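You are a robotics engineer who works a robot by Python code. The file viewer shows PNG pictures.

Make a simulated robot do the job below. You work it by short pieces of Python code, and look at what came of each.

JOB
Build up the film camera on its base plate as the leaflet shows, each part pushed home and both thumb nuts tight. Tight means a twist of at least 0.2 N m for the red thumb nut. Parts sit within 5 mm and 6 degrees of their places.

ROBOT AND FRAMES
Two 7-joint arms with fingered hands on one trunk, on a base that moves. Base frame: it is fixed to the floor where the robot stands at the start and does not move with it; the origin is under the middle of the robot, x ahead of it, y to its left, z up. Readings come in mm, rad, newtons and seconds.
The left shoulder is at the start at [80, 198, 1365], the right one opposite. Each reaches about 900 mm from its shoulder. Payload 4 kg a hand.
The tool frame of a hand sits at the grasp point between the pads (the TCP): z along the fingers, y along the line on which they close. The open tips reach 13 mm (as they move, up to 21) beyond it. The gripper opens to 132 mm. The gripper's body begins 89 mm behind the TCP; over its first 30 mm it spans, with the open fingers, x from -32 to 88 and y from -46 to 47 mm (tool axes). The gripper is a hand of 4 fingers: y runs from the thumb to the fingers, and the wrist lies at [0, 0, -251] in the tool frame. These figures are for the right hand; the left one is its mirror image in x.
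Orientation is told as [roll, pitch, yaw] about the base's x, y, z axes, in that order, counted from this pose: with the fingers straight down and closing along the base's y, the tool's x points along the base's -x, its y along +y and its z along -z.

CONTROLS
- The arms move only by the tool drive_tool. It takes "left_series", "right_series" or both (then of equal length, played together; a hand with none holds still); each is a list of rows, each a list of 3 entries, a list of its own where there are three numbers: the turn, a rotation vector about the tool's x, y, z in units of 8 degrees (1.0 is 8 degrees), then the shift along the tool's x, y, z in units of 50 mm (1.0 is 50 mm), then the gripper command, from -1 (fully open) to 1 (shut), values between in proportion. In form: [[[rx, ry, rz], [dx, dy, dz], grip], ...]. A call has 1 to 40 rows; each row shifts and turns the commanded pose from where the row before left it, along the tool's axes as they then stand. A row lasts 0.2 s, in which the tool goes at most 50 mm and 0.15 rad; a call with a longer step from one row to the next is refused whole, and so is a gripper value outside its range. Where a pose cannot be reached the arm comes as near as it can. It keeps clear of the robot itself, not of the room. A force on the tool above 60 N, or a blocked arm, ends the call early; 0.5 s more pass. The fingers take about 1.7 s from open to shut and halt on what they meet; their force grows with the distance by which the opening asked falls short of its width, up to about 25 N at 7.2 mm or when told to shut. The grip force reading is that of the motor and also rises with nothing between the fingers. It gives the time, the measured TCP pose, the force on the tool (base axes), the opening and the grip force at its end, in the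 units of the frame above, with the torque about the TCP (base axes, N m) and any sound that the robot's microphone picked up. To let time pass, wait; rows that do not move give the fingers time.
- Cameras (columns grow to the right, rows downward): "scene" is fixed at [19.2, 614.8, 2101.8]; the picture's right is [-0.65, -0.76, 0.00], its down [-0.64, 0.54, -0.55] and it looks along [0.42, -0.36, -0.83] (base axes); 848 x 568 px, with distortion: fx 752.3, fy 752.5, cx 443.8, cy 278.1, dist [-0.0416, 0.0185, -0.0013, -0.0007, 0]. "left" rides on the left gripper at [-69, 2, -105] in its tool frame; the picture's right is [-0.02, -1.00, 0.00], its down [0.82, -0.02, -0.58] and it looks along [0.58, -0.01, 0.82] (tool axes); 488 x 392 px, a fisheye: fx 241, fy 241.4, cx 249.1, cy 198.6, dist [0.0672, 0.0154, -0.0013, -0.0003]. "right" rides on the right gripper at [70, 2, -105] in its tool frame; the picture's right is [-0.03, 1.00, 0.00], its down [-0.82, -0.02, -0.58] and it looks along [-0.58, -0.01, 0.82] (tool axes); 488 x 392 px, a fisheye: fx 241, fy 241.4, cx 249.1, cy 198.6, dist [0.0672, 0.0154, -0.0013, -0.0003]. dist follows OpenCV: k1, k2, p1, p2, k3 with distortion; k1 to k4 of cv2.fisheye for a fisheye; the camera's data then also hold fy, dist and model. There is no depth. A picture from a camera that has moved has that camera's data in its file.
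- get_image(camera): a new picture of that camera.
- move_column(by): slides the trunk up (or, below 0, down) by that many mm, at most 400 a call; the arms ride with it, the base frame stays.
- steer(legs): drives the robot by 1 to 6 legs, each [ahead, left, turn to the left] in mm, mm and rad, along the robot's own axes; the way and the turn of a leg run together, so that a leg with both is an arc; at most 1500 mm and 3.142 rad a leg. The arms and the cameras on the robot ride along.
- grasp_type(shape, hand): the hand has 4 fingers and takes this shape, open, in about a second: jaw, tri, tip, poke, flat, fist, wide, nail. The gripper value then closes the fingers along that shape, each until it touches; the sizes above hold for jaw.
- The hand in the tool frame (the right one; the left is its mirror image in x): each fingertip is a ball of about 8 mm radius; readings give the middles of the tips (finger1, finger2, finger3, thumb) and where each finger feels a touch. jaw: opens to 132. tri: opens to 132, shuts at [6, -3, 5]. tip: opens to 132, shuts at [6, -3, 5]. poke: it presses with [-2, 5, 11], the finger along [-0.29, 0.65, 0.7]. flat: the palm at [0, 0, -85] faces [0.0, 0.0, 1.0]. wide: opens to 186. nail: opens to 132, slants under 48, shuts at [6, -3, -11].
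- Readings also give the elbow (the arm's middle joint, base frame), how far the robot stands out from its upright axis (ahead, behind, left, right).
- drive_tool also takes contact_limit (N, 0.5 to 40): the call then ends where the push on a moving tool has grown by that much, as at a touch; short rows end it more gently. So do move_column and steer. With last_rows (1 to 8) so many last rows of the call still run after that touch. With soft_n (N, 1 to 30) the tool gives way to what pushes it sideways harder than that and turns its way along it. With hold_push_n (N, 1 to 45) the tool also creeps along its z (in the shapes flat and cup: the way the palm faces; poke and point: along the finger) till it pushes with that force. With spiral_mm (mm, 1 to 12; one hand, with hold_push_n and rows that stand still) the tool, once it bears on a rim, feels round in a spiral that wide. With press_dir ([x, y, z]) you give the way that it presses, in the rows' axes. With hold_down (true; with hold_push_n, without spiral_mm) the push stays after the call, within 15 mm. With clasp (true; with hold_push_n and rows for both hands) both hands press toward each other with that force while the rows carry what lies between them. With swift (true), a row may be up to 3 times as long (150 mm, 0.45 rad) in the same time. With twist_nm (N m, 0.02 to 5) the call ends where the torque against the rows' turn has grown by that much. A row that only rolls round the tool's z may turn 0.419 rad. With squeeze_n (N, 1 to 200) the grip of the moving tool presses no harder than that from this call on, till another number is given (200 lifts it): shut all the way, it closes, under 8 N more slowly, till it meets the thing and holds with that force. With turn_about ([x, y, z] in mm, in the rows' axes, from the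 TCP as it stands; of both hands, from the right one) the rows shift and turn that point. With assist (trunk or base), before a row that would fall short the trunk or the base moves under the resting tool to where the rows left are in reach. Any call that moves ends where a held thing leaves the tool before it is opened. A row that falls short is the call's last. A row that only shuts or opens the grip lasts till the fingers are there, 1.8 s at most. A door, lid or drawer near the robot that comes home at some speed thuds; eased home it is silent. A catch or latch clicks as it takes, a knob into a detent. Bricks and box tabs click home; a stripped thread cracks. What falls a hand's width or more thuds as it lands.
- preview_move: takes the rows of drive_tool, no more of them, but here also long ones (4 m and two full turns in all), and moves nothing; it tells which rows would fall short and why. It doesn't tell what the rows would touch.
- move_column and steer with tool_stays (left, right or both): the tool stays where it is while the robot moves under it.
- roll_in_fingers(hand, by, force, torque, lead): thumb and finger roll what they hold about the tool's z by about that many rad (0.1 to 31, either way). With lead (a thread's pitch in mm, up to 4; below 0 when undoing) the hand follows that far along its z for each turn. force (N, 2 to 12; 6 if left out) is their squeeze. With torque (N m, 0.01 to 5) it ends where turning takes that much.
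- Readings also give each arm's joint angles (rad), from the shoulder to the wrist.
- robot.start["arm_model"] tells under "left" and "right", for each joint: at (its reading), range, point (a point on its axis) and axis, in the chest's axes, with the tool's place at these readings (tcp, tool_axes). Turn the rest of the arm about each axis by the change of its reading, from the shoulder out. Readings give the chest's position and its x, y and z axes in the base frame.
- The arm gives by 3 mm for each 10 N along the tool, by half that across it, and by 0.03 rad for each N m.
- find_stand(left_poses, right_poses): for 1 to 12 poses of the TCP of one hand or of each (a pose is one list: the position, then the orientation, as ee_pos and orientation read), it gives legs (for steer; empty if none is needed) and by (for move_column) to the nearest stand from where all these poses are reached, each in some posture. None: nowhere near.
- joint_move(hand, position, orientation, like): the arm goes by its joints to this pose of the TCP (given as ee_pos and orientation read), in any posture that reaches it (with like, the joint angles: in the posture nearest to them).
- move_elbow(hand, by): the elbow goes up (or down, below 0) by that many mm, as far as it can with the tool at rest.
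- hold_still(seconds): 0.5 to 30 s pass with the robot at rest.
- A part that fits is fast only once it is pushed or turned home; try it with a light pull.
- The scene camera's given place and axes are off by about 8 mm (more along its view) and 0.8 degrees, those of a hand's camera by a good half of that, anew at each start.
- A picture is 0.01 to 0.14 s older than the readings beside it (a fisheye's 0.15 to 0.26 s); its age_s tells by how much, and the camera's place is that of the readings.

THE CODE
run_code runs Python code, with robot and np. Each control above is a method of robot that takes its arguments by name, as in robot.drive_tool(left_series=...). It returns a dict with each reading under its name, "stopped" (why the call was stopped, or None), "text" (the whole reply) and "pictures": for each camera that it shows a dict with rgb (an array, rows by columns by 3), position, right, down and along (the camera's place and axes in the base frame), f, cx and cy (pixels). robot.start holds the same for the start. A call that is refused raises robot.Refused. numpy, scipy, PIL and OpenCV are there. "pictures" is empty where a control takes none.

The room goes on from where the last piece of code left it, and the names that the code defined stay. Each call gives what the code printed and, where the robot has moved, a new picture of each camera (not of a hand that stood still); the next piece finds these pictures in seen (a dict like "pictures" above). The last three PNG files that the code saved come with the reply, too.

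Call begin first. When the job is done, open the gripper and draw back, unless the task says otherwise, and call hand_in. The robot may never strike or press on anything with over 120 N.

Request:
begin()

```text
The code runs in /workdir/runs/start0.
t: 0.0
left_ee_pos: [395.1, 234.6, 987.0]
left_orientation: [0.002, 0.0, 0.0]
left_force: [0.3, -0.3, -0.2]
left_wrist_torque: [-0.01, 0.04, -0.03]
left_opening: 131.7
left_grasp_force: 0.1
left_shape: jaw
left_fingertips: [[-17.3, 74.4, 5.2], [18.6, 74.4, 4.9], [17.8, -73.9, 5.2], [-18.5, -73.9, 4.9]]
left_joint angles: [0.115, -0.806, 1.571, 1.208, 1.056, -2.592, 2.512]
left_elbow: [99.4, 197.5, 1152.2]
right_ee_pos: [375.3, -99.9, 987.0]
right_orientation: [0.001, 0.001, 0.001]
right_force: [0.3, -0.3, 0.1]
right_wrist_torque: [0.02, 0.02, 0.0]
right_opening: 132.3
right_grasp_force: 0.1
right_shape: jaw
right_fingertips: [[17.6, 74.4, 4.4], [-17.6, 74.1, 5.5], [-17.6, -73.6, 5.5], [17.7, -73.8, 5.3]]
right_joint angles: [-0.318, -0.707, 1.374, 1.391, 1.855, 2.85, 0.602]
right_elbow: [101.3, -190.9, 1127.3]
trunk travel left (down, up): [-775.0, 65.0]
robot x, y, heading: [-3.8, 2.5, -0.002]
stands out: [490.0, 275.0, 318.0, 301.0]
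chest position: [1.6, 1.0, 1366.4]
chest axes: [[1.0, 0.0, -0.0011], [0.0, 1.0, -0.0002], [0.0011, 0.0002, 1.0]]
at 0 s; pictures: scene, right, left
```

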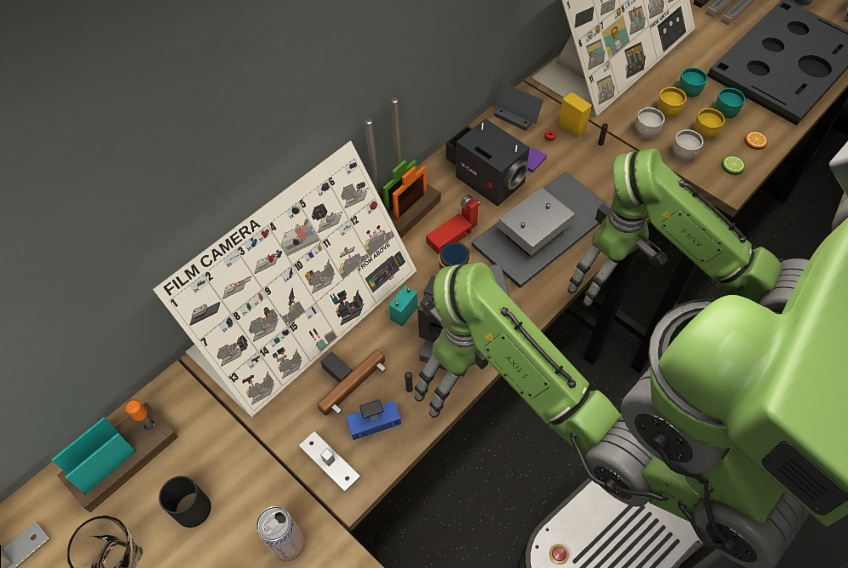

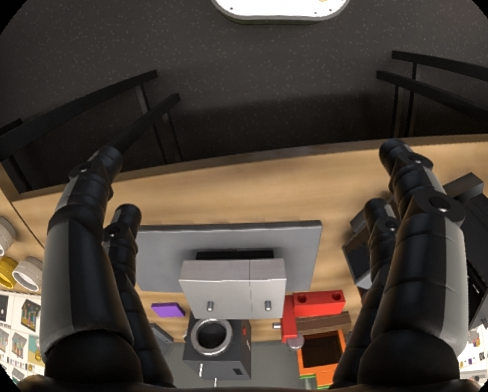

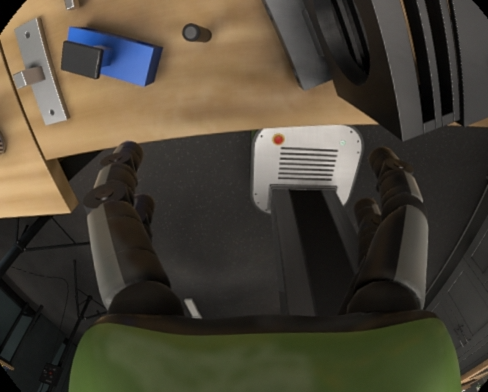

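```python
from PIL import Image
import cv2, os
print(robot.start.keys())
P=robot.start['pictures']
for k,v in P.items():
    print(k,{a:(b if a!='rgb' else b.shape) for a,b in v.items()})
im=P['scene']['rgb']
def crop(im,x0,y0,x1,y1,s=4,name='c.png'):
    Image.fromarray(im[y0:y1,x0:x1]).resize((int((x1-x0)*s),int((y1-y0)*s)),Image.LANCZOS).save(name)
crop(im,140,130,430,420,4,'a.png')
crop(im,370,70,650,310,4,'b.png')
crop(im,280,230,520,510,4,'c.png')
print(robot.start['arm_model'])
```

```text
dict_keys(['stopped', 'text', 't', 'left_ee_pos', 'left_orientation', 'left_force', 'left_wrist_torque', 'left_opening', 'left_grasp_force', 'left_shape', 'left_fingertips', 'left_joint angles', 'left_elbow', 'right_ee_pos', 'right_orientation', 'right_force', 'right_wrist_torque', 'right_opening', 'right_grasp_force', 'right_shape', 'right_fingertips', 'right_joint angles', 'right_elbow', 'trunk travel left (down, up)', 'robot x, y, heading', 'stands out', 'chest position', 'chest axes', 'pictures', 'arm_model'])
scene {'position': array([  19.2,  614.8, 2101.8]), 'right': array([-0.6462, -0.7632,  0.    ]), 'down': array([-0.637 ,  0.5393, -0.5508]), 'along': array([ 0.4204, -0.3559, -0.8347]), 'f': 752.3, 'cx': 443.8, 'cy': 278.1, 'fy': 752.5, 'dist': array([-0.0416,  0.0185, -0.0013, -0.0007,  0.    ]), 'model': 'radial', 'age_s': 0.122, 'rgb': (568, 848, 3)}
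right {'position': array([ 305.5,  -99.3, 1092.2]), 'right': array([ 2.640e-02,  9.997e-01, -4.000e-04]), 'down': array([ 0.8166, -0.0214,  0.5769]), 'along': array([ 0.5767, -0.0156, -0.8168]), 'f': 241.0, 'cx': 249.1, 'cy': 198.6, 'fy': 241.4, 'dist': array([ 0.0672,  0.0154, -0.0013, -0.0003]), 'model': 'fisheye', 'age_s': 0.194, 'rgb': (392, 488, 3)}
left {'position': array([ 464.9,  235.4, 1090.7]), 'right': array([ 0.0233, -0.9997, -0.0014]), 'down': array([-0.8166, -0.0198,  0.5769]), 'along': array([-0.5767, -0.0123, -0.8168]), 'f': 241.0, 'cx': 249.1, 'cy': 198.6, 'fy': 241.4, 'dist': array([ 0.0672,  0.0154, -0.0013, -0.0003]), 'model': 'fisheye', 'age_s': 0.207, 'rgb': (392, 488, 3)}
{'left': {'at': [0.11502, -0.80704, 1.57132, 1.20759, 1.05558, -2.59094, 2.51153], 'range': [[-1.8675, 1.8675], [-1.15192, 2.16421], [-0.45379, 1.65806], [0.03491, 2.56563], [-2.86234, 2.86234], [-2.86234, 2.86234], [-3.00197, 3.00197]], 'point': [[78.4, 197.2, 100.3], [78.5, 197.2, 0.3], [-41.9, 183.4, -116.0], [99.5, 199.7, -212.2], [202.8, 211.6, -207.1], [392.5, 233.5, -125.9], [392.7, 233.6, -195.9]], 'axis': [[-0.0011, -0.0002, 1.0], [0.1147, -0.9934, -0.0001], [0.1147, -0.9934, -0.0001], [0.1147, -0.9934, -0.0001], [-0.9142, -0.1055, -0.3914], [-0.7013, -0.5105, 0.4976], [-0.0026, -0.0014, 1.0]], 'slides': [False, False, False, False, False, False, False], 'tcp': [393.1, 233.9, -377.2], 'tool_axes': [[-1.0, 0.0006, -0.0026], [0.0006, 1.0, 0.0014], [0.0026, 0.0014, -1.0]]}, 'right': {'at': [-0.3173, -0.70633, 1.37357, 1.39068, 1.85581, 2.85047, 0.60231], 'range': [[-1.8675, 1.8675], [-1.15192, 2.16421], [-0.45379, 1.65806], [0.03491, 2.56563], [-2.86234, 2.86234], [-2.86234, 2.86234], [-3.00197, 3.00197]], 'point': [[78.4, -197.8, 100.2], [78.5, -197.8, 0.2], [-24.9, -231.8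, -127.7], [100.8, -190.5, -237.2], [198.8, -158.3, -223.2], [372.9, -101.2, -125.9], [373.0, -101.2, -195.9]], 'axis': [[0.0011, 0.0002, -1.0], [0.312, -0.9501, 0.0001], [0.312, -0.9501, 0.0001], [0.312, -0.9501, 0.0001], [0.8391, 0.2756, 0.4691], [0.7141, 0.4906, -0.4993], [0.0011, 0.0001, -1.0]], 'slides': [False, False, False, False, False, False, False], 'tcp': [373.2, -101.1, -377.2], 'tool_axes': [[-1.0, 0.0001, -0.0011], [0.0001, 1.0, 0.0001], [0.0011, 0.0001, -1.0]]}}
at 0 s; pictures: a.png, b.png, c.png
```

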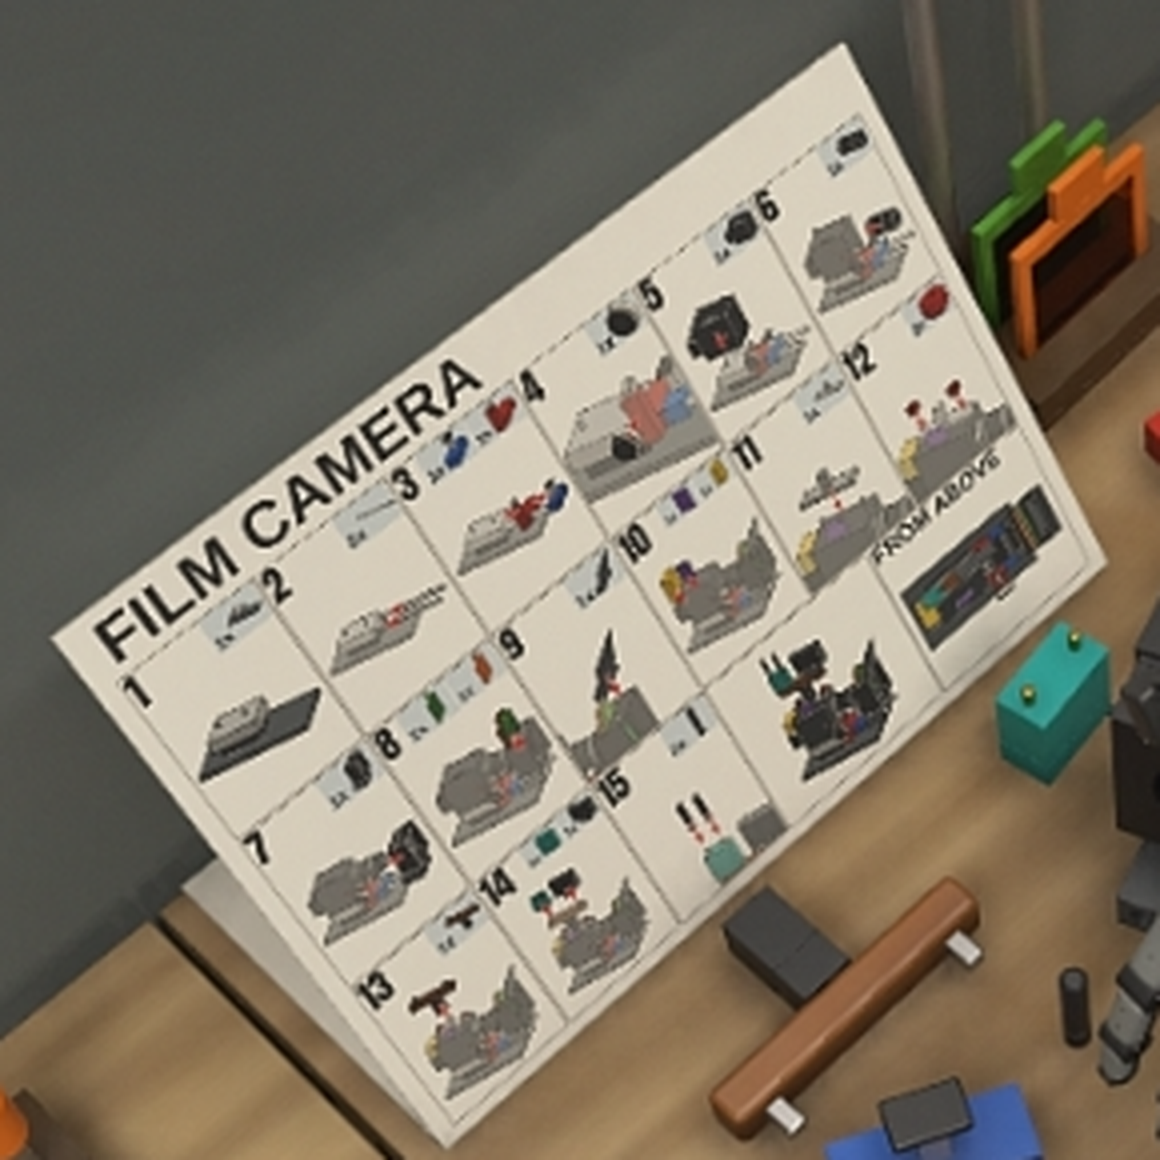

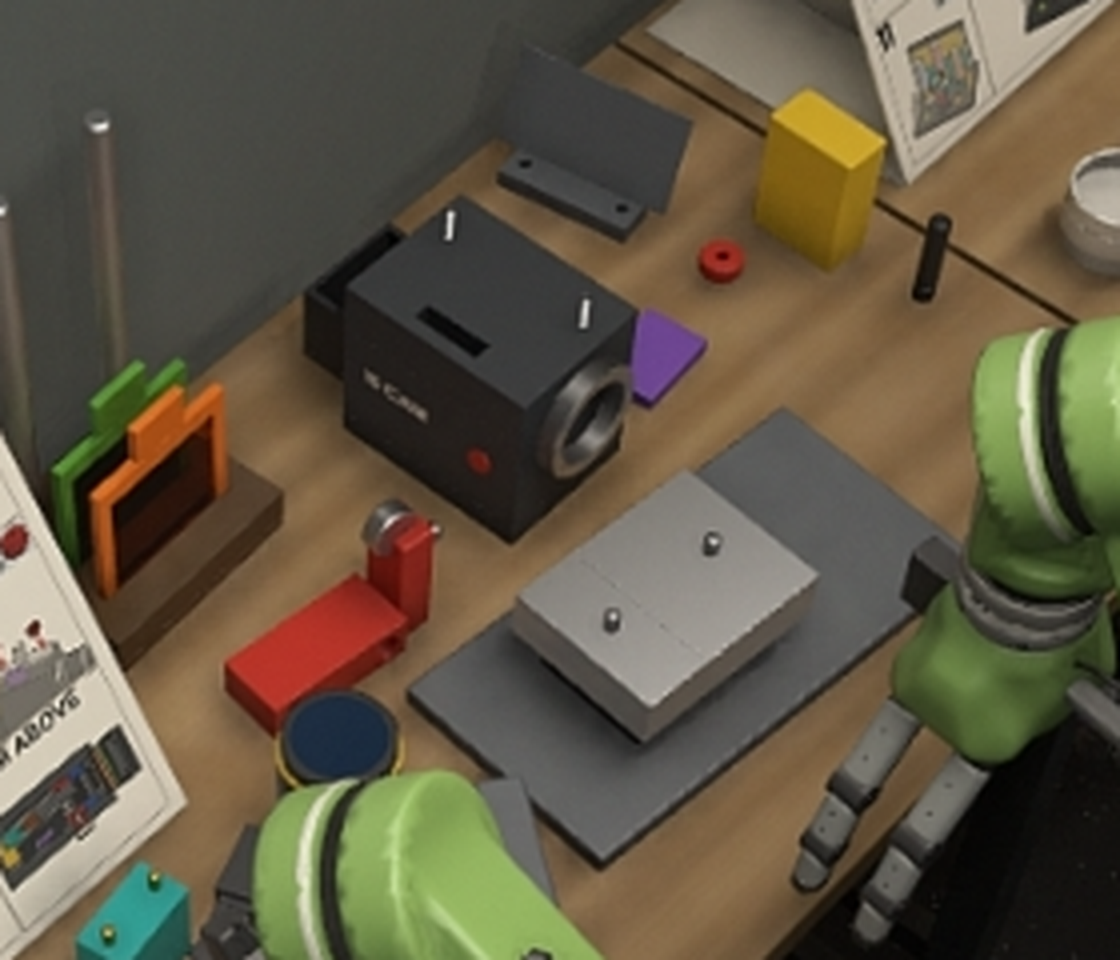

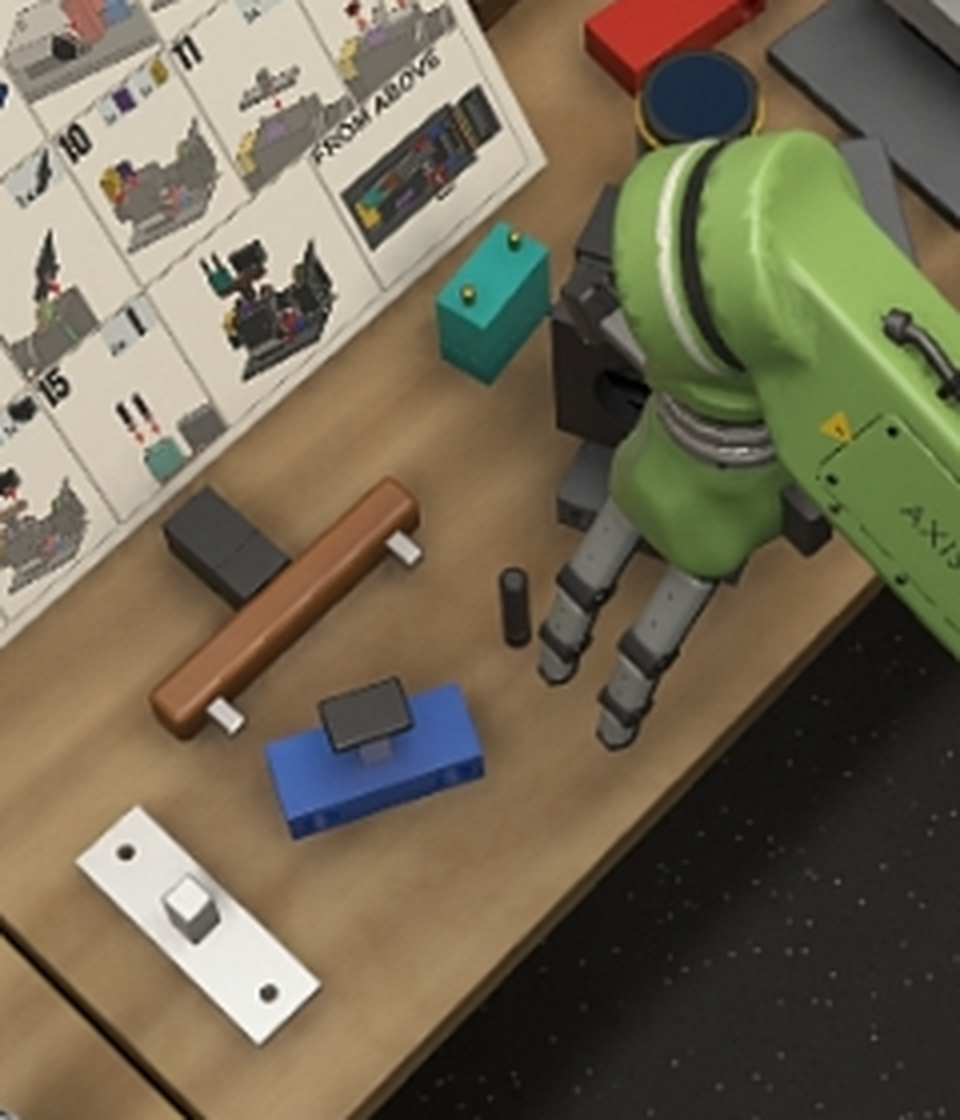

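```python
import time
from scipy.spatial.transform import Rotation as Rot
np.set_printoptions(precision=2,suppress=True,linewidth=150)
R0=np.diag([-1.,1,-1])
def o2R(o): return Rot.from_euler('xyz',o).as_matrix()@R0
def R2o(R): return Rot.from_matrix(R@R0).as_euler('xyz')
def camR(c):
    M=np.array([c['right'],c['down'],c['along']]).T
    u,s,vt=np.linalg.svd(M); return u@vt
def Kof(c): return np.array([[c['f'],0,c['cx']],[0,c['fy'],c['cy']],[0,0,1.]])
def ray(c,uv):
    p=np.array(uv,float).reshape(-1,1,2)
    if c['model']=='fisheye':
        xd=(p[:,0,0]-c['cx'])/c['f']; yd=(p[:,0,1]-c['cy'])/c['fy']; td=np.hypot(xd,yd); th=td.copy(); k=c['dist']
        for i in range(20):
            th=td/(1+k[0]*th**2+k[1]*th**4+k[2]*th**6+k[3]*th**8)
        s=np.sin(th)/np.maximum(td,1e-9)
        d=np.stack([xd*s,yd*s,np.cos(th)],1)
    else:
        q=cv2.undistortPoints(p,Kof(c),np.array(c['dist']))[:,0]
        d=np.c_[q,np.ones(len(q))]; d/=np.linalg.norm(d,axis=1)[:,None]
    d=d@camR(c).T
    return d[0] if np.ndim(uv)==1 else d
def proj(c,X):
    X=np.array(X,float); one=X.ndim==1
    q=(X.reshape(-1,3)-c['position'])@camR(c)
    if c['model']=='fisheye':
        r=np.hypot(q[:,0],q[:,1]); th=np.arctan2(r,q[:,2]); k=c['dist']
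        td=th*(1+k[0]*th**2+k[1]*th**4+k[2]*th**6+k[3]*th**8)
        s=td/np.maximum(r,1e-9)
        uv=np.stack([c['cx']+c['f']*q[:,0]*s,c['cy']+c['fy']*q[:,1]*s],1)
    else:
        k=c['dist']; x=q[:,0]/q[:,2]; y=q[:,1]/q[:,2]; r2=x*x+y*y
        f=1+k[0]*r2+k[1]*r2**2+k[4]*r2**3
        uv=np.stack([c['cx']+c['f']*(x*f+2*k[2]*x*y+k[3]*(r2+2*x*x)),c['cy']+c['fy']*(y*f+k[2]*(r2+2*y*y)+2*k[3]*x*y)],1)
    return uv[0] if one else uv
def onz(c,uv,z):
    d=ray(c,uv); 
    return c['position']+d*((z-c['position'][2])/d[...,2])[...,None] if np.ndim(uv)>1 else c['position']+d*(z-c['position'][2])/d[2]
def tri(*obs):
    A=np.zeros((3,3));b=np.zeros(3)
    for c,uv in obs:
        d=ray(c,uv);M=np.eye(3)-np.outer(d,d);A+=M;b+=M@c['position']
    X=np.linalg.solve(A,b)
    return X,[np.round(proj(c,X)-uv,1).tolist() for c,uv in obs]
S0=P['scene']
print('plate corner',tri((S0,(472.5,243.5)),(P['right'],(311,291))))
print('plate corner',tri((S0,(520.5,285)),(P['right'],(322,225))))
print('pin',tri((S0,(523,224)),(P['right'],(268,307))))
print('pin',tri((S0,(548,205)),(P['right'],(210,307))))
print('white',tri((S0,(345.5,490)),(P['left'],(45,123))))
for z in (780,800,820):
  print(z,onz(S0,[(252,416),(416,270),(350,528),(186,353)],z))
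```

```text
plate corner (array([663.13,  -5.75, 868.48]), [[-0.2, 2.2], [-1.5, 2.1]])
plate corner (array([524.36, -11.69, 862.19]), [[0.9, 4.9], [-2.9, 6.7]])
pin (array([605.38, -83.94, 926.61]), [[-0.5, 1.6], [-1.7, 1.8]])
pin (array([ 613.46, -163.09,  919.34]), [[-0.1, 0.2], [-0.2, 0.2]])
white (array([414.27, 480.11, 860.87]), [[6.9, 3.3], [-7.8, -7.5]])
780 [[680.68 528.28 780.  ]
 [738.7   82.87 780.  ]
 [393.51 510.94 780.  ]
 [879.28 556.67 780.  ]]
800 [[670.68 529.59 800.  ]
 [727.82  90.91 800.  ]
 [387.85 512.51 800.  ]
 [866.26 557.55 800.  ]]
820 [[660.67 530.9  820.  ]
 [716.93  98.96 820.  ]
 [382.19 514.08 820.  ]
 [853.25 558.43 820.  ]]
at 0 s; pictures: none, as the robot has not moved
```

```python
ST=dict(robot.start)
GR={'left':-1.0,'right':-1.0}
def upd(r):
    global ST
    for k,v in r.items():
        if k!='pictures': ST[k]=v
    return r
def pose(h): return np.array(ST[h+'_ee_pos'],float),o2R(ST[h+'_orientation'])
def rep(h,r=None):
    r=r or ST
    print(h,'t',ST['t'],'p',np.array(ST[h+'_ee_pos']),'o',np.round(np.degrees(ST[h+'_orientation']),1),'F',np.array(ST[h+'_force']),'T',np.array(ST[h+'_wrist_torque']),'open',ST[h+'_opening'],'gf',ST[h+'_grasp_force'],'stop',ST.get('stopped'))
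def mkrows(p0,Ra,p1,Rb,g,step=30,astep=0.12,n=None):
    rv=Rot.from_matrix(Ra.T@Rb).as_rotvec()
    if n is None: n=int(max(1,np.ceil(np.linalg.norm(p1-p0)/step-1e-6),np.ceil(np.linalg.norm(rv)/astep-1e-6)))
    rows=[];R=Ra.copy()
    for i in range(n):
        d=R.T@(p1-p0)/n
        rows.append([(rv/n/np.radians(8)).tolist(),(d/50).tolist(),float(g)])
        R=R@Rot.from_rotvec(rv/n).as_matrix()
    return rows
def still(n,g): return [[[0,0,0],[0,0,0],float(g)] for i in range(n)]
KNOWN=set(robot.start.keys())
def drive(h,rows,quiet=False,**kw):
    r=None
    for i in range(0,len(rows),40):
        r=upd(robot.drive_tool(**{h+'_series':rows[i:i+40]},**kw))
        GR[h]=rows[min(i+39,len(rows)-1)][2]
        if r['stopped']: break
    if not quiet:
        rep(h)
    extra(r)
    return r
def extra(r):
    for l in r['text'].split('\n'):
        k=l.split(':')[0]
        if k not in KNOWN and l.strip() and not k.endswith('touch') and not 'mean' in k: print('   >>',l[:400])
def go(h,p=None,R=None,g=None,step=30,astep=0.12,quiet=False,**kw):
    p0,Ra=pose(h)
    p=p0 if p is None else np.array(p,float); R=Ra if R is None else R
    g=GR[h] if g is None else g
    return drive(h,mkrows(p0,Ra,p,R,g,step,astep),quiet=quiet,**kw)
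def rel(h,d,**kw): return go(h,pose(h)[0]+np.array(d,float),**kw)
def prev(h,p,R=None):
    p0,Ra=pose(h); R=Ra if R is None else R
    r=robot.preview_move(**{h+'_series':mkrows(p0,Ra,np.array(p,float),R,GR[h],45,0.14)[:40]})
    print(r['text'])
def D(*a): return o2R(np.radians(a))
IM={}
def snap(cam,name=None):
    r=robot.get_image(camera=cam); c=r['pictures'][cam]
    if name: IM[name]=c
    return c
r=rel('left',[0,0,130]); print(r['text'])
r=rel('right',[0,0,130])
```

```text
left t 2.0 p [ 394.6  234.3 1024.5] o [ 0.   0.  -0.1] F [-0.2 -0.5  0.9] T [-0.01  0.01  0.01] open 131.7 gf 0.1 stop None
   >> left hand out of reach, approached as far as the arm can: row 2 (row 2: the arm would meet the robot's body; short by 14.0 mm and 0.0 rad)
   >> left joints allow a turn about the tool's z of: [5.76, 0.0]
t: 2.0
left_ee_pos: [394.6, 234.3, 1024.5]
left_orientation: [0.0, 0.0, -0.002]
left_force: [-0.2, -0.5, 0.9]
left_wrist_torque: [-0.01, 0.01, 0.01]
left_opening: 131.7
left_grasp_force: 0.1
left_shape: jaw
left_fingertips: [[-17.3, 74.4, 5.2], [18.6, 74.4, 4.9], [17.8, -73.9, 5.2], [-18.5, -73.9, 4.9]]
left_joint angles: [0.117, -0.813, 1.679, 1.196, 1.299, -2.866, 2.752]
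left_elbow: [108.0, 198.9, 1161.6]
left hand out of reach, approached as far as the arm can: row 2 (row 2: the arm would meet the robot's body; short by 14.0 mm and 0.0 rad)
right_ee_pos: [375.4, -100.2, 986.9]
right_orientation: [0.001, 0.001, 0.001]
right_force: [-1.2, 0.4, -0.2]
right_wrist_torque: [0.0, 0.01, 0.0]
right_opening: 132.3
right_grasp_force: 0.1
right_shape: jaw
right_fingertips: [[17.6, 74.4, 4.4], [-17.6, 74.1, 5.5], [-17.6, -73.6, 5.5], [17.7, -73.8, 5.3]]
right_joint angles: [-0.316, -0.719, 1.403, 1.375, 1.845, 2.861, 0.592]
right_elbow: [102.5, -189.3, 1128.8]
left joints allow a turn about the tool's z of: [5.76, 0.0]
trunk travel left (down, up): [-775.0, 65.0]
robot x, y, heading: [-3.8, 2.5, -0.002]
stands out: [489.0, 275.0, 318.0, 301.0]
chest position: [2.2, 1.1, 1361.3]
chest axes: [[1.0, 0.0, -0.0011], [0.0, 1.0, -0.0002], [0.0011, 0.0002, 1.0]]
right t 3.5 p [ 374.6 -100.9 1025. ] o [-0.1 -0.1  0.1] F [-0.1 -0.5  0.9] T [0.   0.05 0.01] open 132.3 gf 0.0 stop None
   >> right hand out of reach, approached as far as the arm can: row 2 (row 2: joint 3, 6 at its end (1 is at the shoulder); short by 14.0 mm and 0.0 rad)
   >> right joints allow a turn about the tool's z of: [2.269, -3.491]
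at 4 s; pictures: scene, right, left
```

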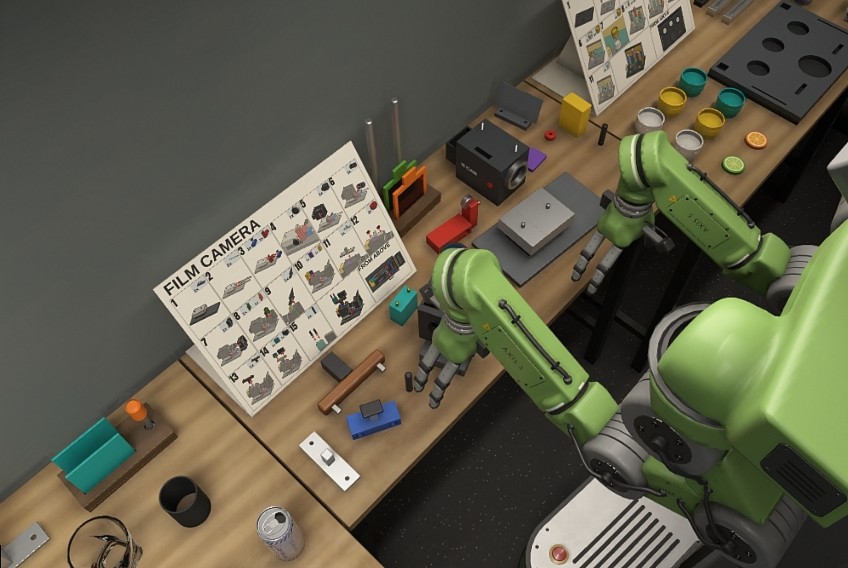

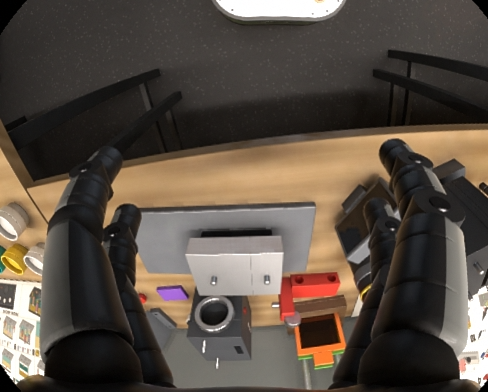

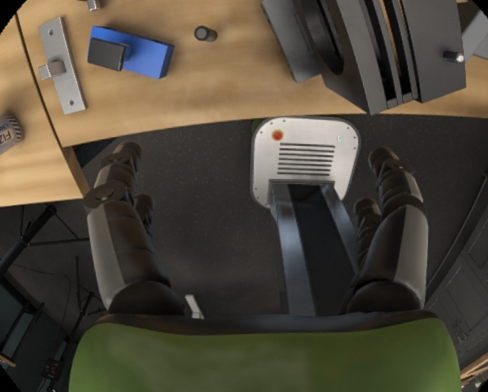

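```python
from scipy.optimize import least_squares
AM=robot.start['arm_model']
def rodr(a,t):
    K=np.array([[0,-a[2],a[1]],[a[2],0,-a[0]],[-a[1],a[0],0]]); return np.eye(3)+np.sin(t)*K+(1-np.cos(t))*K@K
AMn={h:dict(at=np.array(m['at']),pt=np.array(m['point']),ax=np.array(m['axis'])/np.linalg.norm(m['axis'],axis=1)[:,None],rg=np.array(m['range']),tcp=np.array(m['tcp']),R=Rot.from_matrix(np.array(m['tool_axes']).T).as_matrix()) for h,m in AM.items()}
def fkc(h,q,full=False):
    m=AMn[h];R=np.eye(3);t=np.zeros(3);pts=[];axs=[]
    for i in range(7):
        pts.append(R@m['pt'][i]+t);axs.append(R@m['ax'][i])
        Ri=rodr(m['ax'][i],q[i]-m['at'][i]); ti=m['pt'][i]-Ri@m['pt'][i]
        t=R@ti+t;R=R@Ri
    if full: return R@m['tcp']+t,R@m['R'],np.array(pts),np.array(axs)
    return R@m['tcp']+t,R@m['R']
def chest(): return np.array(ST['chest position']),np.array(ST['chest axes']).T
def fk(h,q,ch=None):
    c,C=ch or chest(); p,R,pts,axs=fkc(h,q,True); return c+C@p,C@R,c+pts@C.T
def ik(h,p,R,q0,ch=None,margin=0.03,iters=60):
    c,C=ch or chest(); pc=C.T@(np.array(p,float)-c); Rc=C.T@R; rg=AMn[h]['rg']; lo=rg[:,0]+margin;hi=rg[:,1]-margin
    q=np.clip(np.array(q0,float),lo,hi)
    for it in range(iters):
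        pp,RR,pts,axs=fkc(h,q,True)
        e=np.r_[(pc-pp)/300,Rot.from_matrix(Rc@RR.T).as_rotvec()]
        if np.linalg.norm(e)<1e-4: break
        J=np.vstack([np.cross(axs,pp-pts).T/300,axs.T])
        act=np.ones(7,bool)
        for k in range(3):
            Ja=J*act
            dq=Ja.T@np.linalg.solve(Ja@Ja.T+1e-3*np.eye(6),e)
            bad=((q<=lo)&(dq<0))|((q>=hi)&(dq>0))
            if not (bad&act).any(): break
            act&=~bad
        m=np.abs(dq).max()
        if m>0.4: dq*=0.4/m
        q=np.clip(q+dq,lo,hi)
    return q,np.linalg.norm(e[:3])*300,np.linalg.norm(e[3:])
rng=np.random.default_rng(0)
def iks(h,p,R,n=12,ch=None,margin=0.03):
    rg=AMn[h]['rg'];out=[]
    for i in range(n):
        q0=np.array(ST[h+'_joint angles']) if i==0 else rng.uniform(rg[:,0],rg[:,1])
        q,e,a=ik(h,p,R,q0,ch,margin)
        if e<1 and a<0.01: out.append(q)
    return out
for h in ('left','right'):
    p,R,pts=fk(h,ST[h+'_joint angles']); print(p,np.degrees(R2o(R)),ST[h+'_ee_pos']);print(pts)
t=time.time()
for z in (900,1000,1050,1100,1150,1200):
    print(z,[len(iks('right',[x,-200,z],D(0,0,0),6)) for x in (350,400,450,500,550,600,650,700,750,800)])
print(time.time()-t)
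```

```text
[ 394.1   235.48 1026.41] [ 0.07 -0.09 -0.03] [394.5, 234.6, 1024.8]
[[  80.6   198.32 1461.48]
 [  80.6   198.3  1361.48]
 [ -40.57  184.16 1246.03]
 [ 109.85  201.79 1164.93]
 [ 212.23  213.79 1179.47]
 [ 393.76  235.12 1277.71]
 [ 393.89  235.2  1207.71]]
[ 375.1  -100.65 1026.73] [ 0.01 -0.2   0.03] [374.6, -100.9, 1025.0]
[[  80.6  -196.68 1461.46]
 [  80.6  -196.7  1361.46]
 [ -38.55 -235.69 1249.71]
 [ 102.97 -189.38 1164.14]
 [ 200.89 -157.35 1179.07]
 [ 374.22 -100.76 1278.03]
 [ 374.48 -100.76 1208.03]]
900 [2, 3, 2, 5, 3, 2, 3, 0, 0, 0]
1000 [4, 4, 3, 2, 4, 1, 3, 2, 0, 0]
1050 [0, 0, 0, 5, 4, 3, 1, 3, 0, 0]
1100 [0, 0, 0, 0, 2, 4, 4, 3, 0, 0]
1150 [0, 0, 0, 0, 0, 3, 3, 3, 0, 0]
1200 [0, 0, 0, 0, 0, 0, 4, 3, 0, 0]
9.390460968017578
at 4 s; pictures: none, as the robot has not moved
```

```python
r=upd(robot.move_column(by=60)); rep('left'); rep('right'); print(ST['chest position'],ST['trunk travel left (down, up)'])
ZT=850
BL=onz(S0,(252,416.5),ZT);BR=onz(S0,(416.5,270.5),ZT)
u=(BR-BL)/np.linalg.norm(BR-BL); back=np.cross([0,0,1],u)
def f(x):
    v=back*np.sin(x[0])+np.array([0,0,1])*np.cos(x[0])
    return np.r_[proj(S0,BL+v*x[1])-(153,289.5),proj(S0,BR+v*x[1])-(351,140.5)]
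s=least_squares(f,[0.3,300]);print(BL,BR,np.linalg.norm(BR-BL),np.degrees(s.x[0]),s.x[1],s.fun,back)
LV=back*np.sin(s.x[0])+np.array([0,0,1])*np.cos(s.x[0]);LU=u;LN=np.cross(LU,LV);LW=np.linalg.norm(BR-BL);LH=s.x[1];print(LN)
for pit in (-45,-60,-75):
  for x in (500,560,620):
    print(pit,x,[len(iks('left',[x,330,z],D(0,pit,7),4)) for z in (950,1000,1050,1100,1150)])
print(D(0,-60,7))
```

```text
left t 4.8 p [ 395.4  235.4 1084.2] o [0.  0.1 0. ] F [-0.3  0.2  0.3] T [ 0.03  0.02 -0.03] open 131.7 gf 0.0 stop None
right t 4.8 p [ 373.5 -100.8 1084.6] o [-0.1  0.   0.1] F [-0.1 -0.3 -0.5] T [-0.03  0.03  0.  ] open 132.3 gf 0.0 stop None
[1.4, -0.1, 1423.6] [-835.0, 5.0]
[644.84 533.38 850.  ] [699.01 111.03 850.  ] 425.8081754241245 30.003418241773442 303.9025617201371 [ 1.07 -1.02 -0.36  0.39] [ 0.99  0.13 -0.  ]
[-0.86 -0.11  0.5 ]
-45 500 [2, 3, 2, 2, 2]
-45 560 [2, 2, 2, 2, 2]
-45 620 [2, 1, 2, 4, 2]
-60 500 [2, 2, 1, 1, 2]
-60 560 [3, 1, 3, 2, 1]
-60 620 [1, 3, 2, 1, 2]
-75 500 [3, 4, 1, 2, 3]
-75 560 [2, 4, 3, 4, 2]
-75 620 [3, 3, 2, 3, 3]
[[-0.5  -0.12  0.86]
 [-0.06  0.99  0.11]
 [-0.87 -0.   -0.5 ]]
at 5 s; pictures: scene, right, left
```

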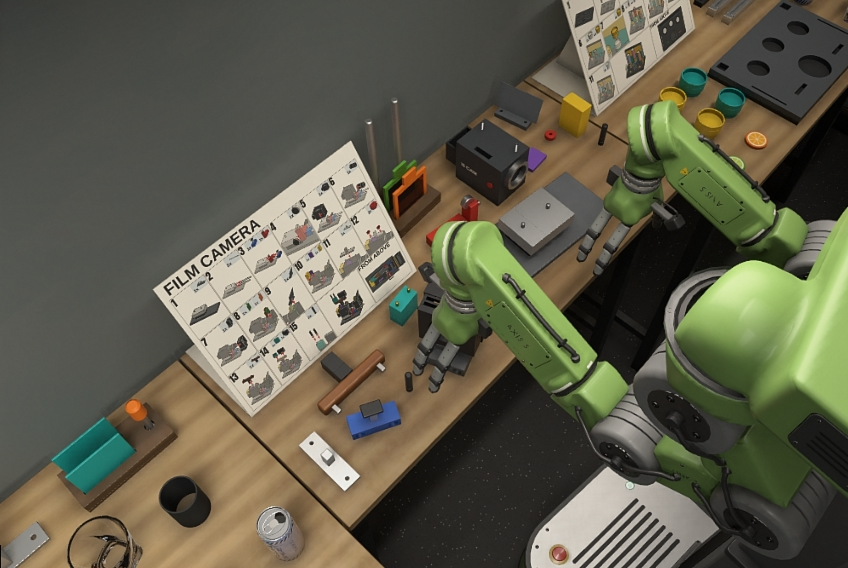

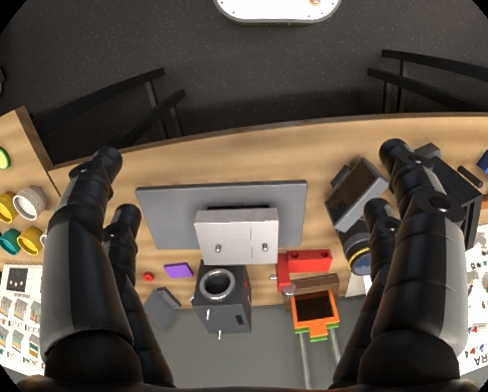

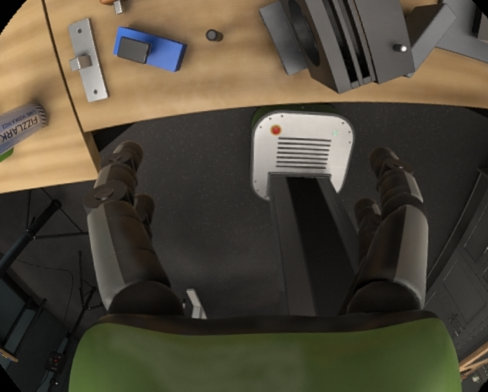

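```python
prev('left',[620,330,1090],D(0,-60,7))
```

```text
left hand would fall short: row 1, 2, 3, 4, 5, 6, 7, 8 (row 1: the arm would meet the robot's body; short by 31.0 mm and 0.14 rad; another posture of the arm reaches the last pose; with assist the robot looks for a place from which the rows are in reach)
left fingertips at the last pose, as now bent (base frame): [[624.0, 405.0, 1105.0], [606.0, 402.0, 1073.0], [624.0, 256.0, 1073.0], [642.0, 258.0, 1104.0]]
at 5 s; pictures: scene
```

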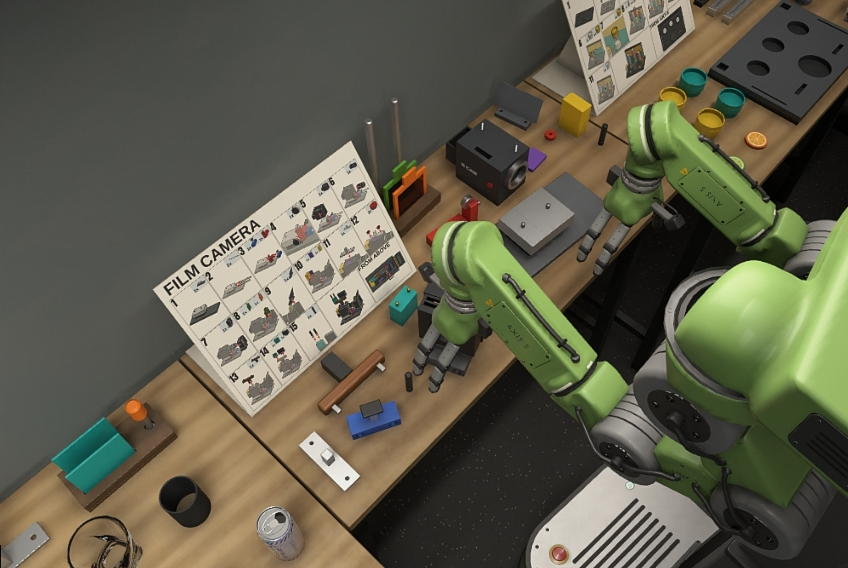

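```python
def wprows(h,wps,g=None,step=30,astep=0.12):
    p0,Ra=pose(h);rows=[];g=GR[h] if g is None else g
    for w in wps:
        p,R=w[0],w[1]
        p=p0 if p is None else np.array(p,float);R=Ra if R is None else R
        rows+=mkrows(p0,Ra,p,R,g,w[2] if len(w)>2 else step,astep);p0,Ra=p,R
    return rows
def pv(h,wps,show=True):
    rows=wprows(h,wps,step=45,astep=0.145)
    if len(rows)>40: rows=wprows(h,wps,step=120,astep=0.35)
    r=robot.preview_move(**{h+'_series':rows})
    L=[l for l in r['text'].split('\n') if 'fingertips' not in l and l.strip()]
    ok='fall short' not in r['text']
    if show or not ok: print('preview',len(rows),L)
    return ok
def path(h,wps,g=None,step=30,astep=0.12,check=True,quiet=False,**kw):
    if check and not pv(h,wps,False): raise RuntimeError('preview fails')
    return drive(h,wprows(h,wps,g,step,astep),quiet=quiet,**kw)
pv('left',[([520,290,1090],None),([560,310,1110],None),([620,330,1090],D(0,-60,7))])
pv('left',[([520,290,1090],None),([560,310,1110],None),([620,330,1090],D(0,-45,7))])
print(np.array(iks('left',[620,330,1090],D(0,-60,7),12)))
print(ST['left_joint angles'])
```

```text
preview 14 ["left hand would fall short: row 1, 2, 3, 4, 5, 6, 7, 8, 9, 10, 11, 12, 13, 14 (row 1: the arm would meet the robot's body; short by 34.0 mm and 0.0 rad; another posture of the arm reaches the last pose; with assist the robot looks for a place from which the rows are in reach)"]
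preview 12 ["left hand would fall short: row 1, 2, 3, 4, 5, 6, 7, 8, 9, 10, 11, 12 (row 1: the arm would meet the robot's body; short by 34.0 mm and 0.0 rad; another posture of the arm reaches the last pose; with assist the robot looks for a place from which the rows are in reach)"]
[[ 0.32 -0.09  0.3   1.86  0.53 -1.23  1.71]
 [ 0.32 -0.32  0.73  1.57  0.51 -1.12  1.66]
 [ 0.32 -0.27  0.64  1.64  0.52 -1.15  1.67]
 [ 0.32 -0.56  1.18  1.23  0.49 -0.96  1.57]
 [ 0.32 -0.46  0.99  1.38  0.5  -1.04  1.61]]
[0.117, -0.812, 1.674, 1.196, 1.279, -2.845, 2.733]
at 5 s; pictures: scene
```

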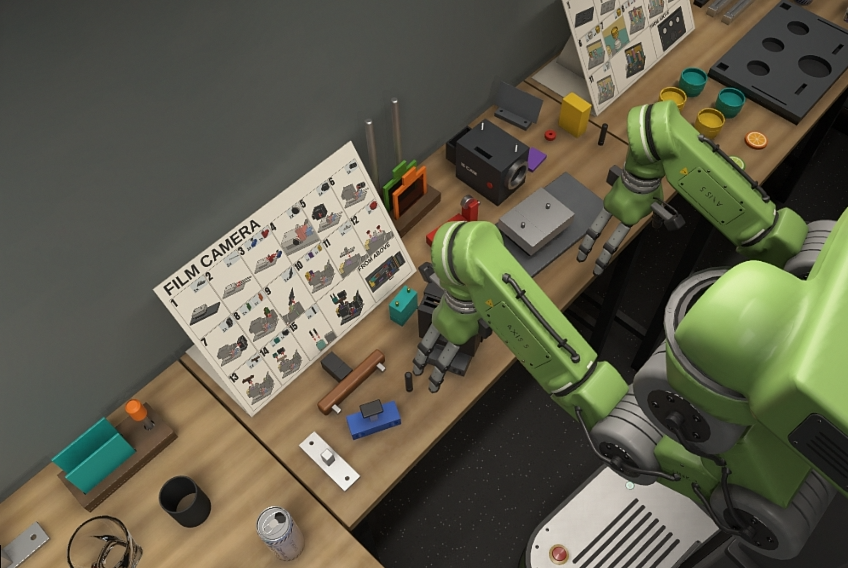

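```python
pv('left',[([395,235,1070],None)])
pv('left',[([405,235,1070],None),([520,290,1075],None)])
pv('left',[([420,235,1084],D(0,-6,0)),([620,330,1090],D(0,-60,7))])
pv('left',[([395,255,1084],None)])
print(tri((S0,(436,277)),(seen['left'],(401,47))))
```

```text
preview 1 ['every row is in reach']
preview 4 ['every row is in reach']
preview 8 ['every row is in reach']
preview 1 ["left hand would fall short: row 1 (row 1: the arm would meet the robot's body; short by 20.0 mm and 0.0 rad; no clear posture reaches the last pose from here; it does with the base 71.0 mm ahead and 71.0 to the left; it does with the tool turned by [0.262, 0.0, 0.0] rad about the base axes; with assist the robot looks for a place from which the rows are in reach)"]
(array([ 463.88,  255.08, 1228.93]), [[-1.4, 3.6], [-635.3, 743.0]])
at 5 s; pictures: scene
```

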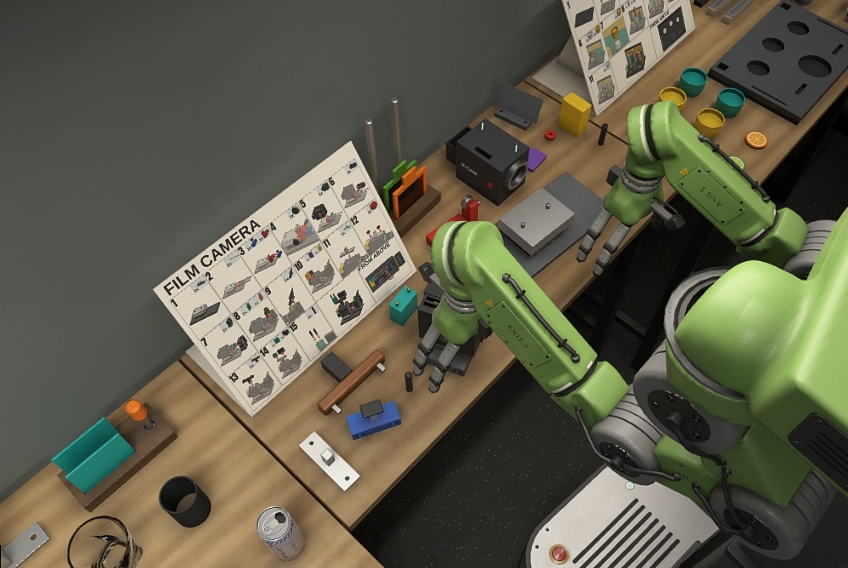

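```python
path('left',[([420,235,1084],D(0,-6,0)),([620,330,1090],D(0,-60,7))],step=25,astep=0.1)
print(ST['left_joint angles'])
c=snap('left','L1')
def rectify(c,O,U,V,w,h,s=3,interp=cv2.INTER_CUBIC):
    a,b=np.meshgrid((np.arange(int(w*s))+.5)/s,(np.arange(int(h*s))+.5)/s)
    X=O+a[...,None]*U+b[...,None]*V
    uv=proj(c,X.reshape(-1,3)).reshape(a.shape+(2,)).astype(np.float32)
    return cv2.remap(c['rgb'],uv[...,0],uv[...,1],interp)
def save(a,n): Image.fromarray(a).save(n)
save(rectify(c,BL+LV*(LH+20)-LU*20,LU,-LV,LW+40,LH+40,3),'a.png')
```

```text
left t 7.8 p [ 620.9  328.1 1092.5] o [  0.5 -60.    6.3] F [ 0.7 -0.9 -0.5] T [-0.03 -0.01  0.01] open 131.7 gf 0.1 stop None
   >> left joints allow a turn about the tool's z of: [4.712, -1.396]
[0.312, -0.312, 0.705, 1.618, 0.513, -1.15, 1.67]
at 8 s; pictures: scene, left, a.png
```

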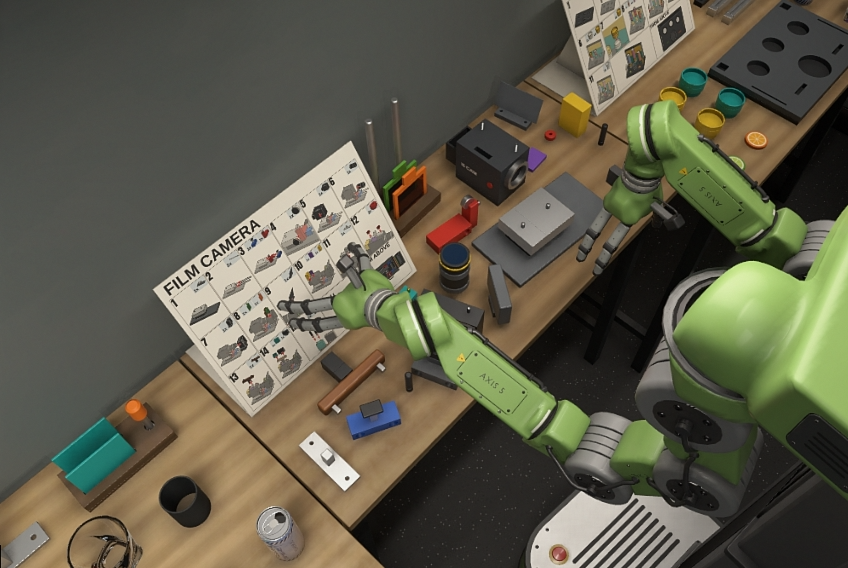

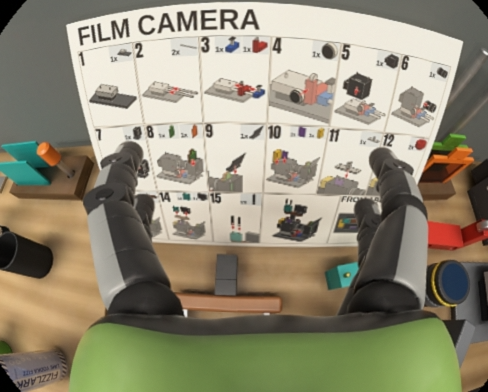

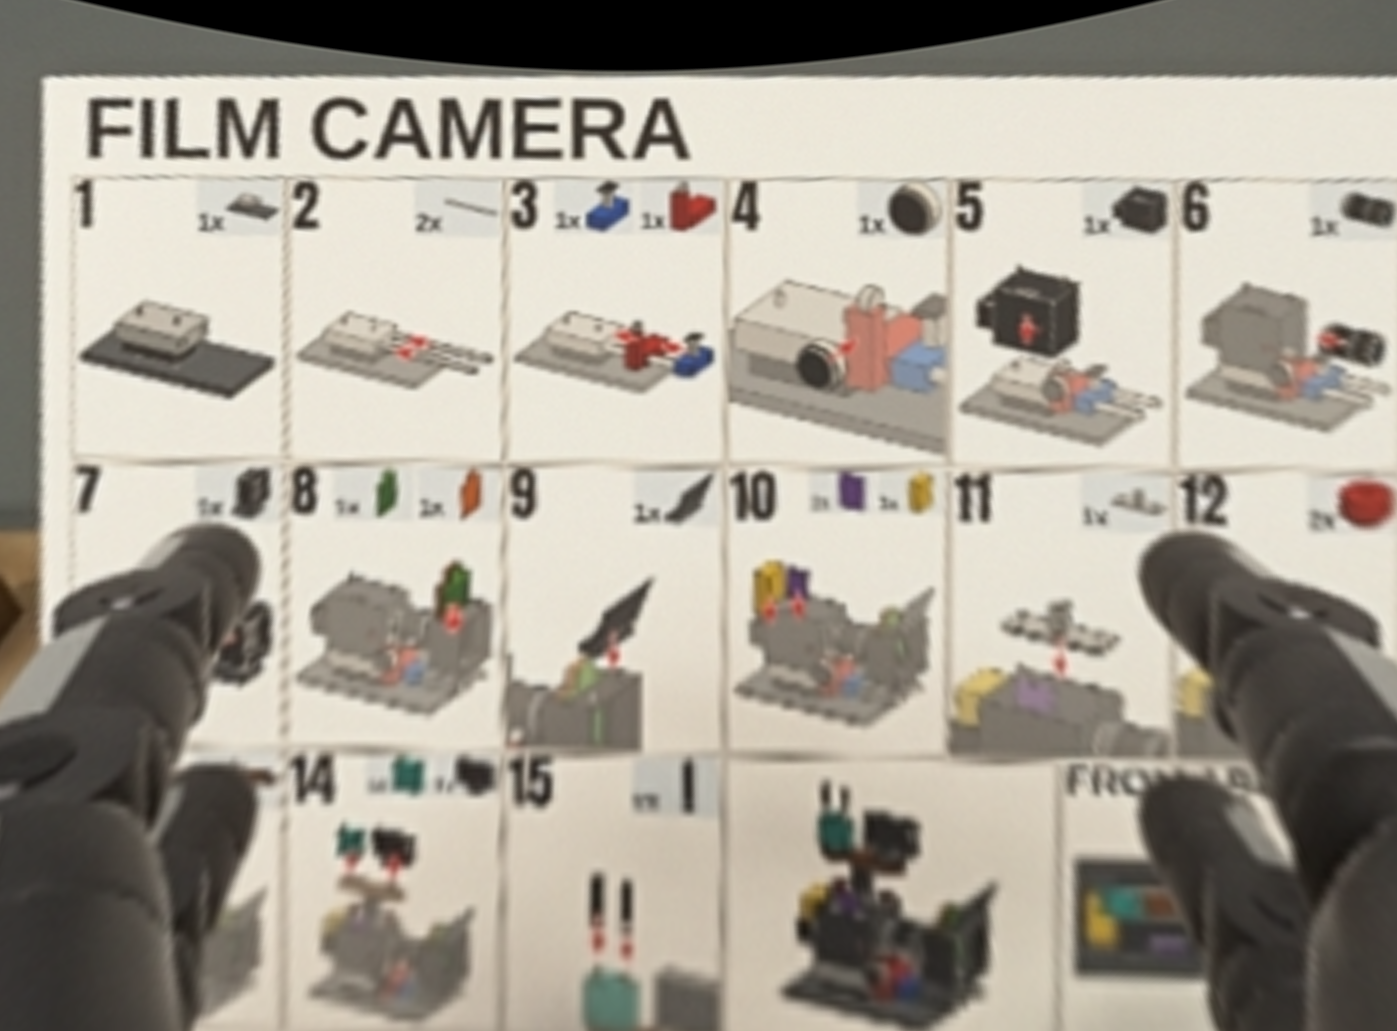

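```python
r=upd(robot.grasp_type(shape='wide',hand='left')); rep('left')
print(tri((S0,(153,289.5)),(c,(67,23))),tri((S0,(351,140.5)),(c,(462,41))))
rel('left',[10,70,-10])
c2=snap('left','L2')
# match features for stereo
def match(c1,c2,mask1=None,sc=2,ratio=0.75):
    sift=cv2.SIFT_create(contrastThreshold=0.02)
    g=[cv2.resize(cv2.cvtColor(k['rgb'],cv2.COLOR_RGB2GRAY),None,fx=sc,fy=sc,interpolation=cv2.INTER_CUBIC) for k in (c1,c2)]
    k1,d1=sift.detectAndCompute(g[0],None);k2,d2=sift.detectAndCompute(g[1],None)
    ms=cv2.BFMatcher().knnMatch(d1,d2,k=2);o=[]
    for a,b in ms:
        if a.distance<ratio*b.distance: o.append(np.r_[(np.array(k1[a.queryIdx].pt)+.5)/sc-.5,(np.array(k2[a.trainIdx].pt)+.5)/sc-.5])
    return np.array(o)
m=match(c,c2);pts=[]
for q in m:
    if np.hypot(*(q[:2]-q[2:]))<15: continue
    X,e=tri((c,q[:2]),(c2,q[2:]))
    if np.abs(e).max()<2 and abs((X-BL)@LN)<40 and 20<(X-BL)@LV<300 and 0<(X-BL)@LU<LW: pts.append(X)
pts=np.array(pts);A=np.c_[(pts-BL)@LU,(pts-BL)@LV,np.ones(len(pts))];co=np.linalg.lstsq(A,(pts-BL)@LN,rcond=None)[0];print(len(pts),co.tolist(),np.std(A@co-(pts-BL)@LN))
```

```text
left t 8.7 p [ 620.6  327.6 1092.4] o [  0.5 -60.    6.3] F [-1.4  0.3  0.6] T [ 0.   -0.02  0.  ] open 185.9 gf 0.1 stop None
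(array([ 795.07,  555.75, 1109.98]), [[0.2, 1.3], [0.8, -1.7]]) (array([ 838.33,  123.31, 1116.51]), [[6.4, 0.8], [-7.4, -7.0]])
left t 9.9 p [ 627.4  398.1 1081.3] o [  0.5 -60.    6.3] F [-0.5 -0.4 -0.4] T [-0.01  0.02 -0.03] open 185.3 gf 0.1 stop None
   >> left joints allow a turn about the tool's z of: [4.538, -1.571]
585 [0.018706058942319217, -0.012572056621032529, 22.174174489113504] 3.3825491434174553
at 10 s; pictures: scene, left
```

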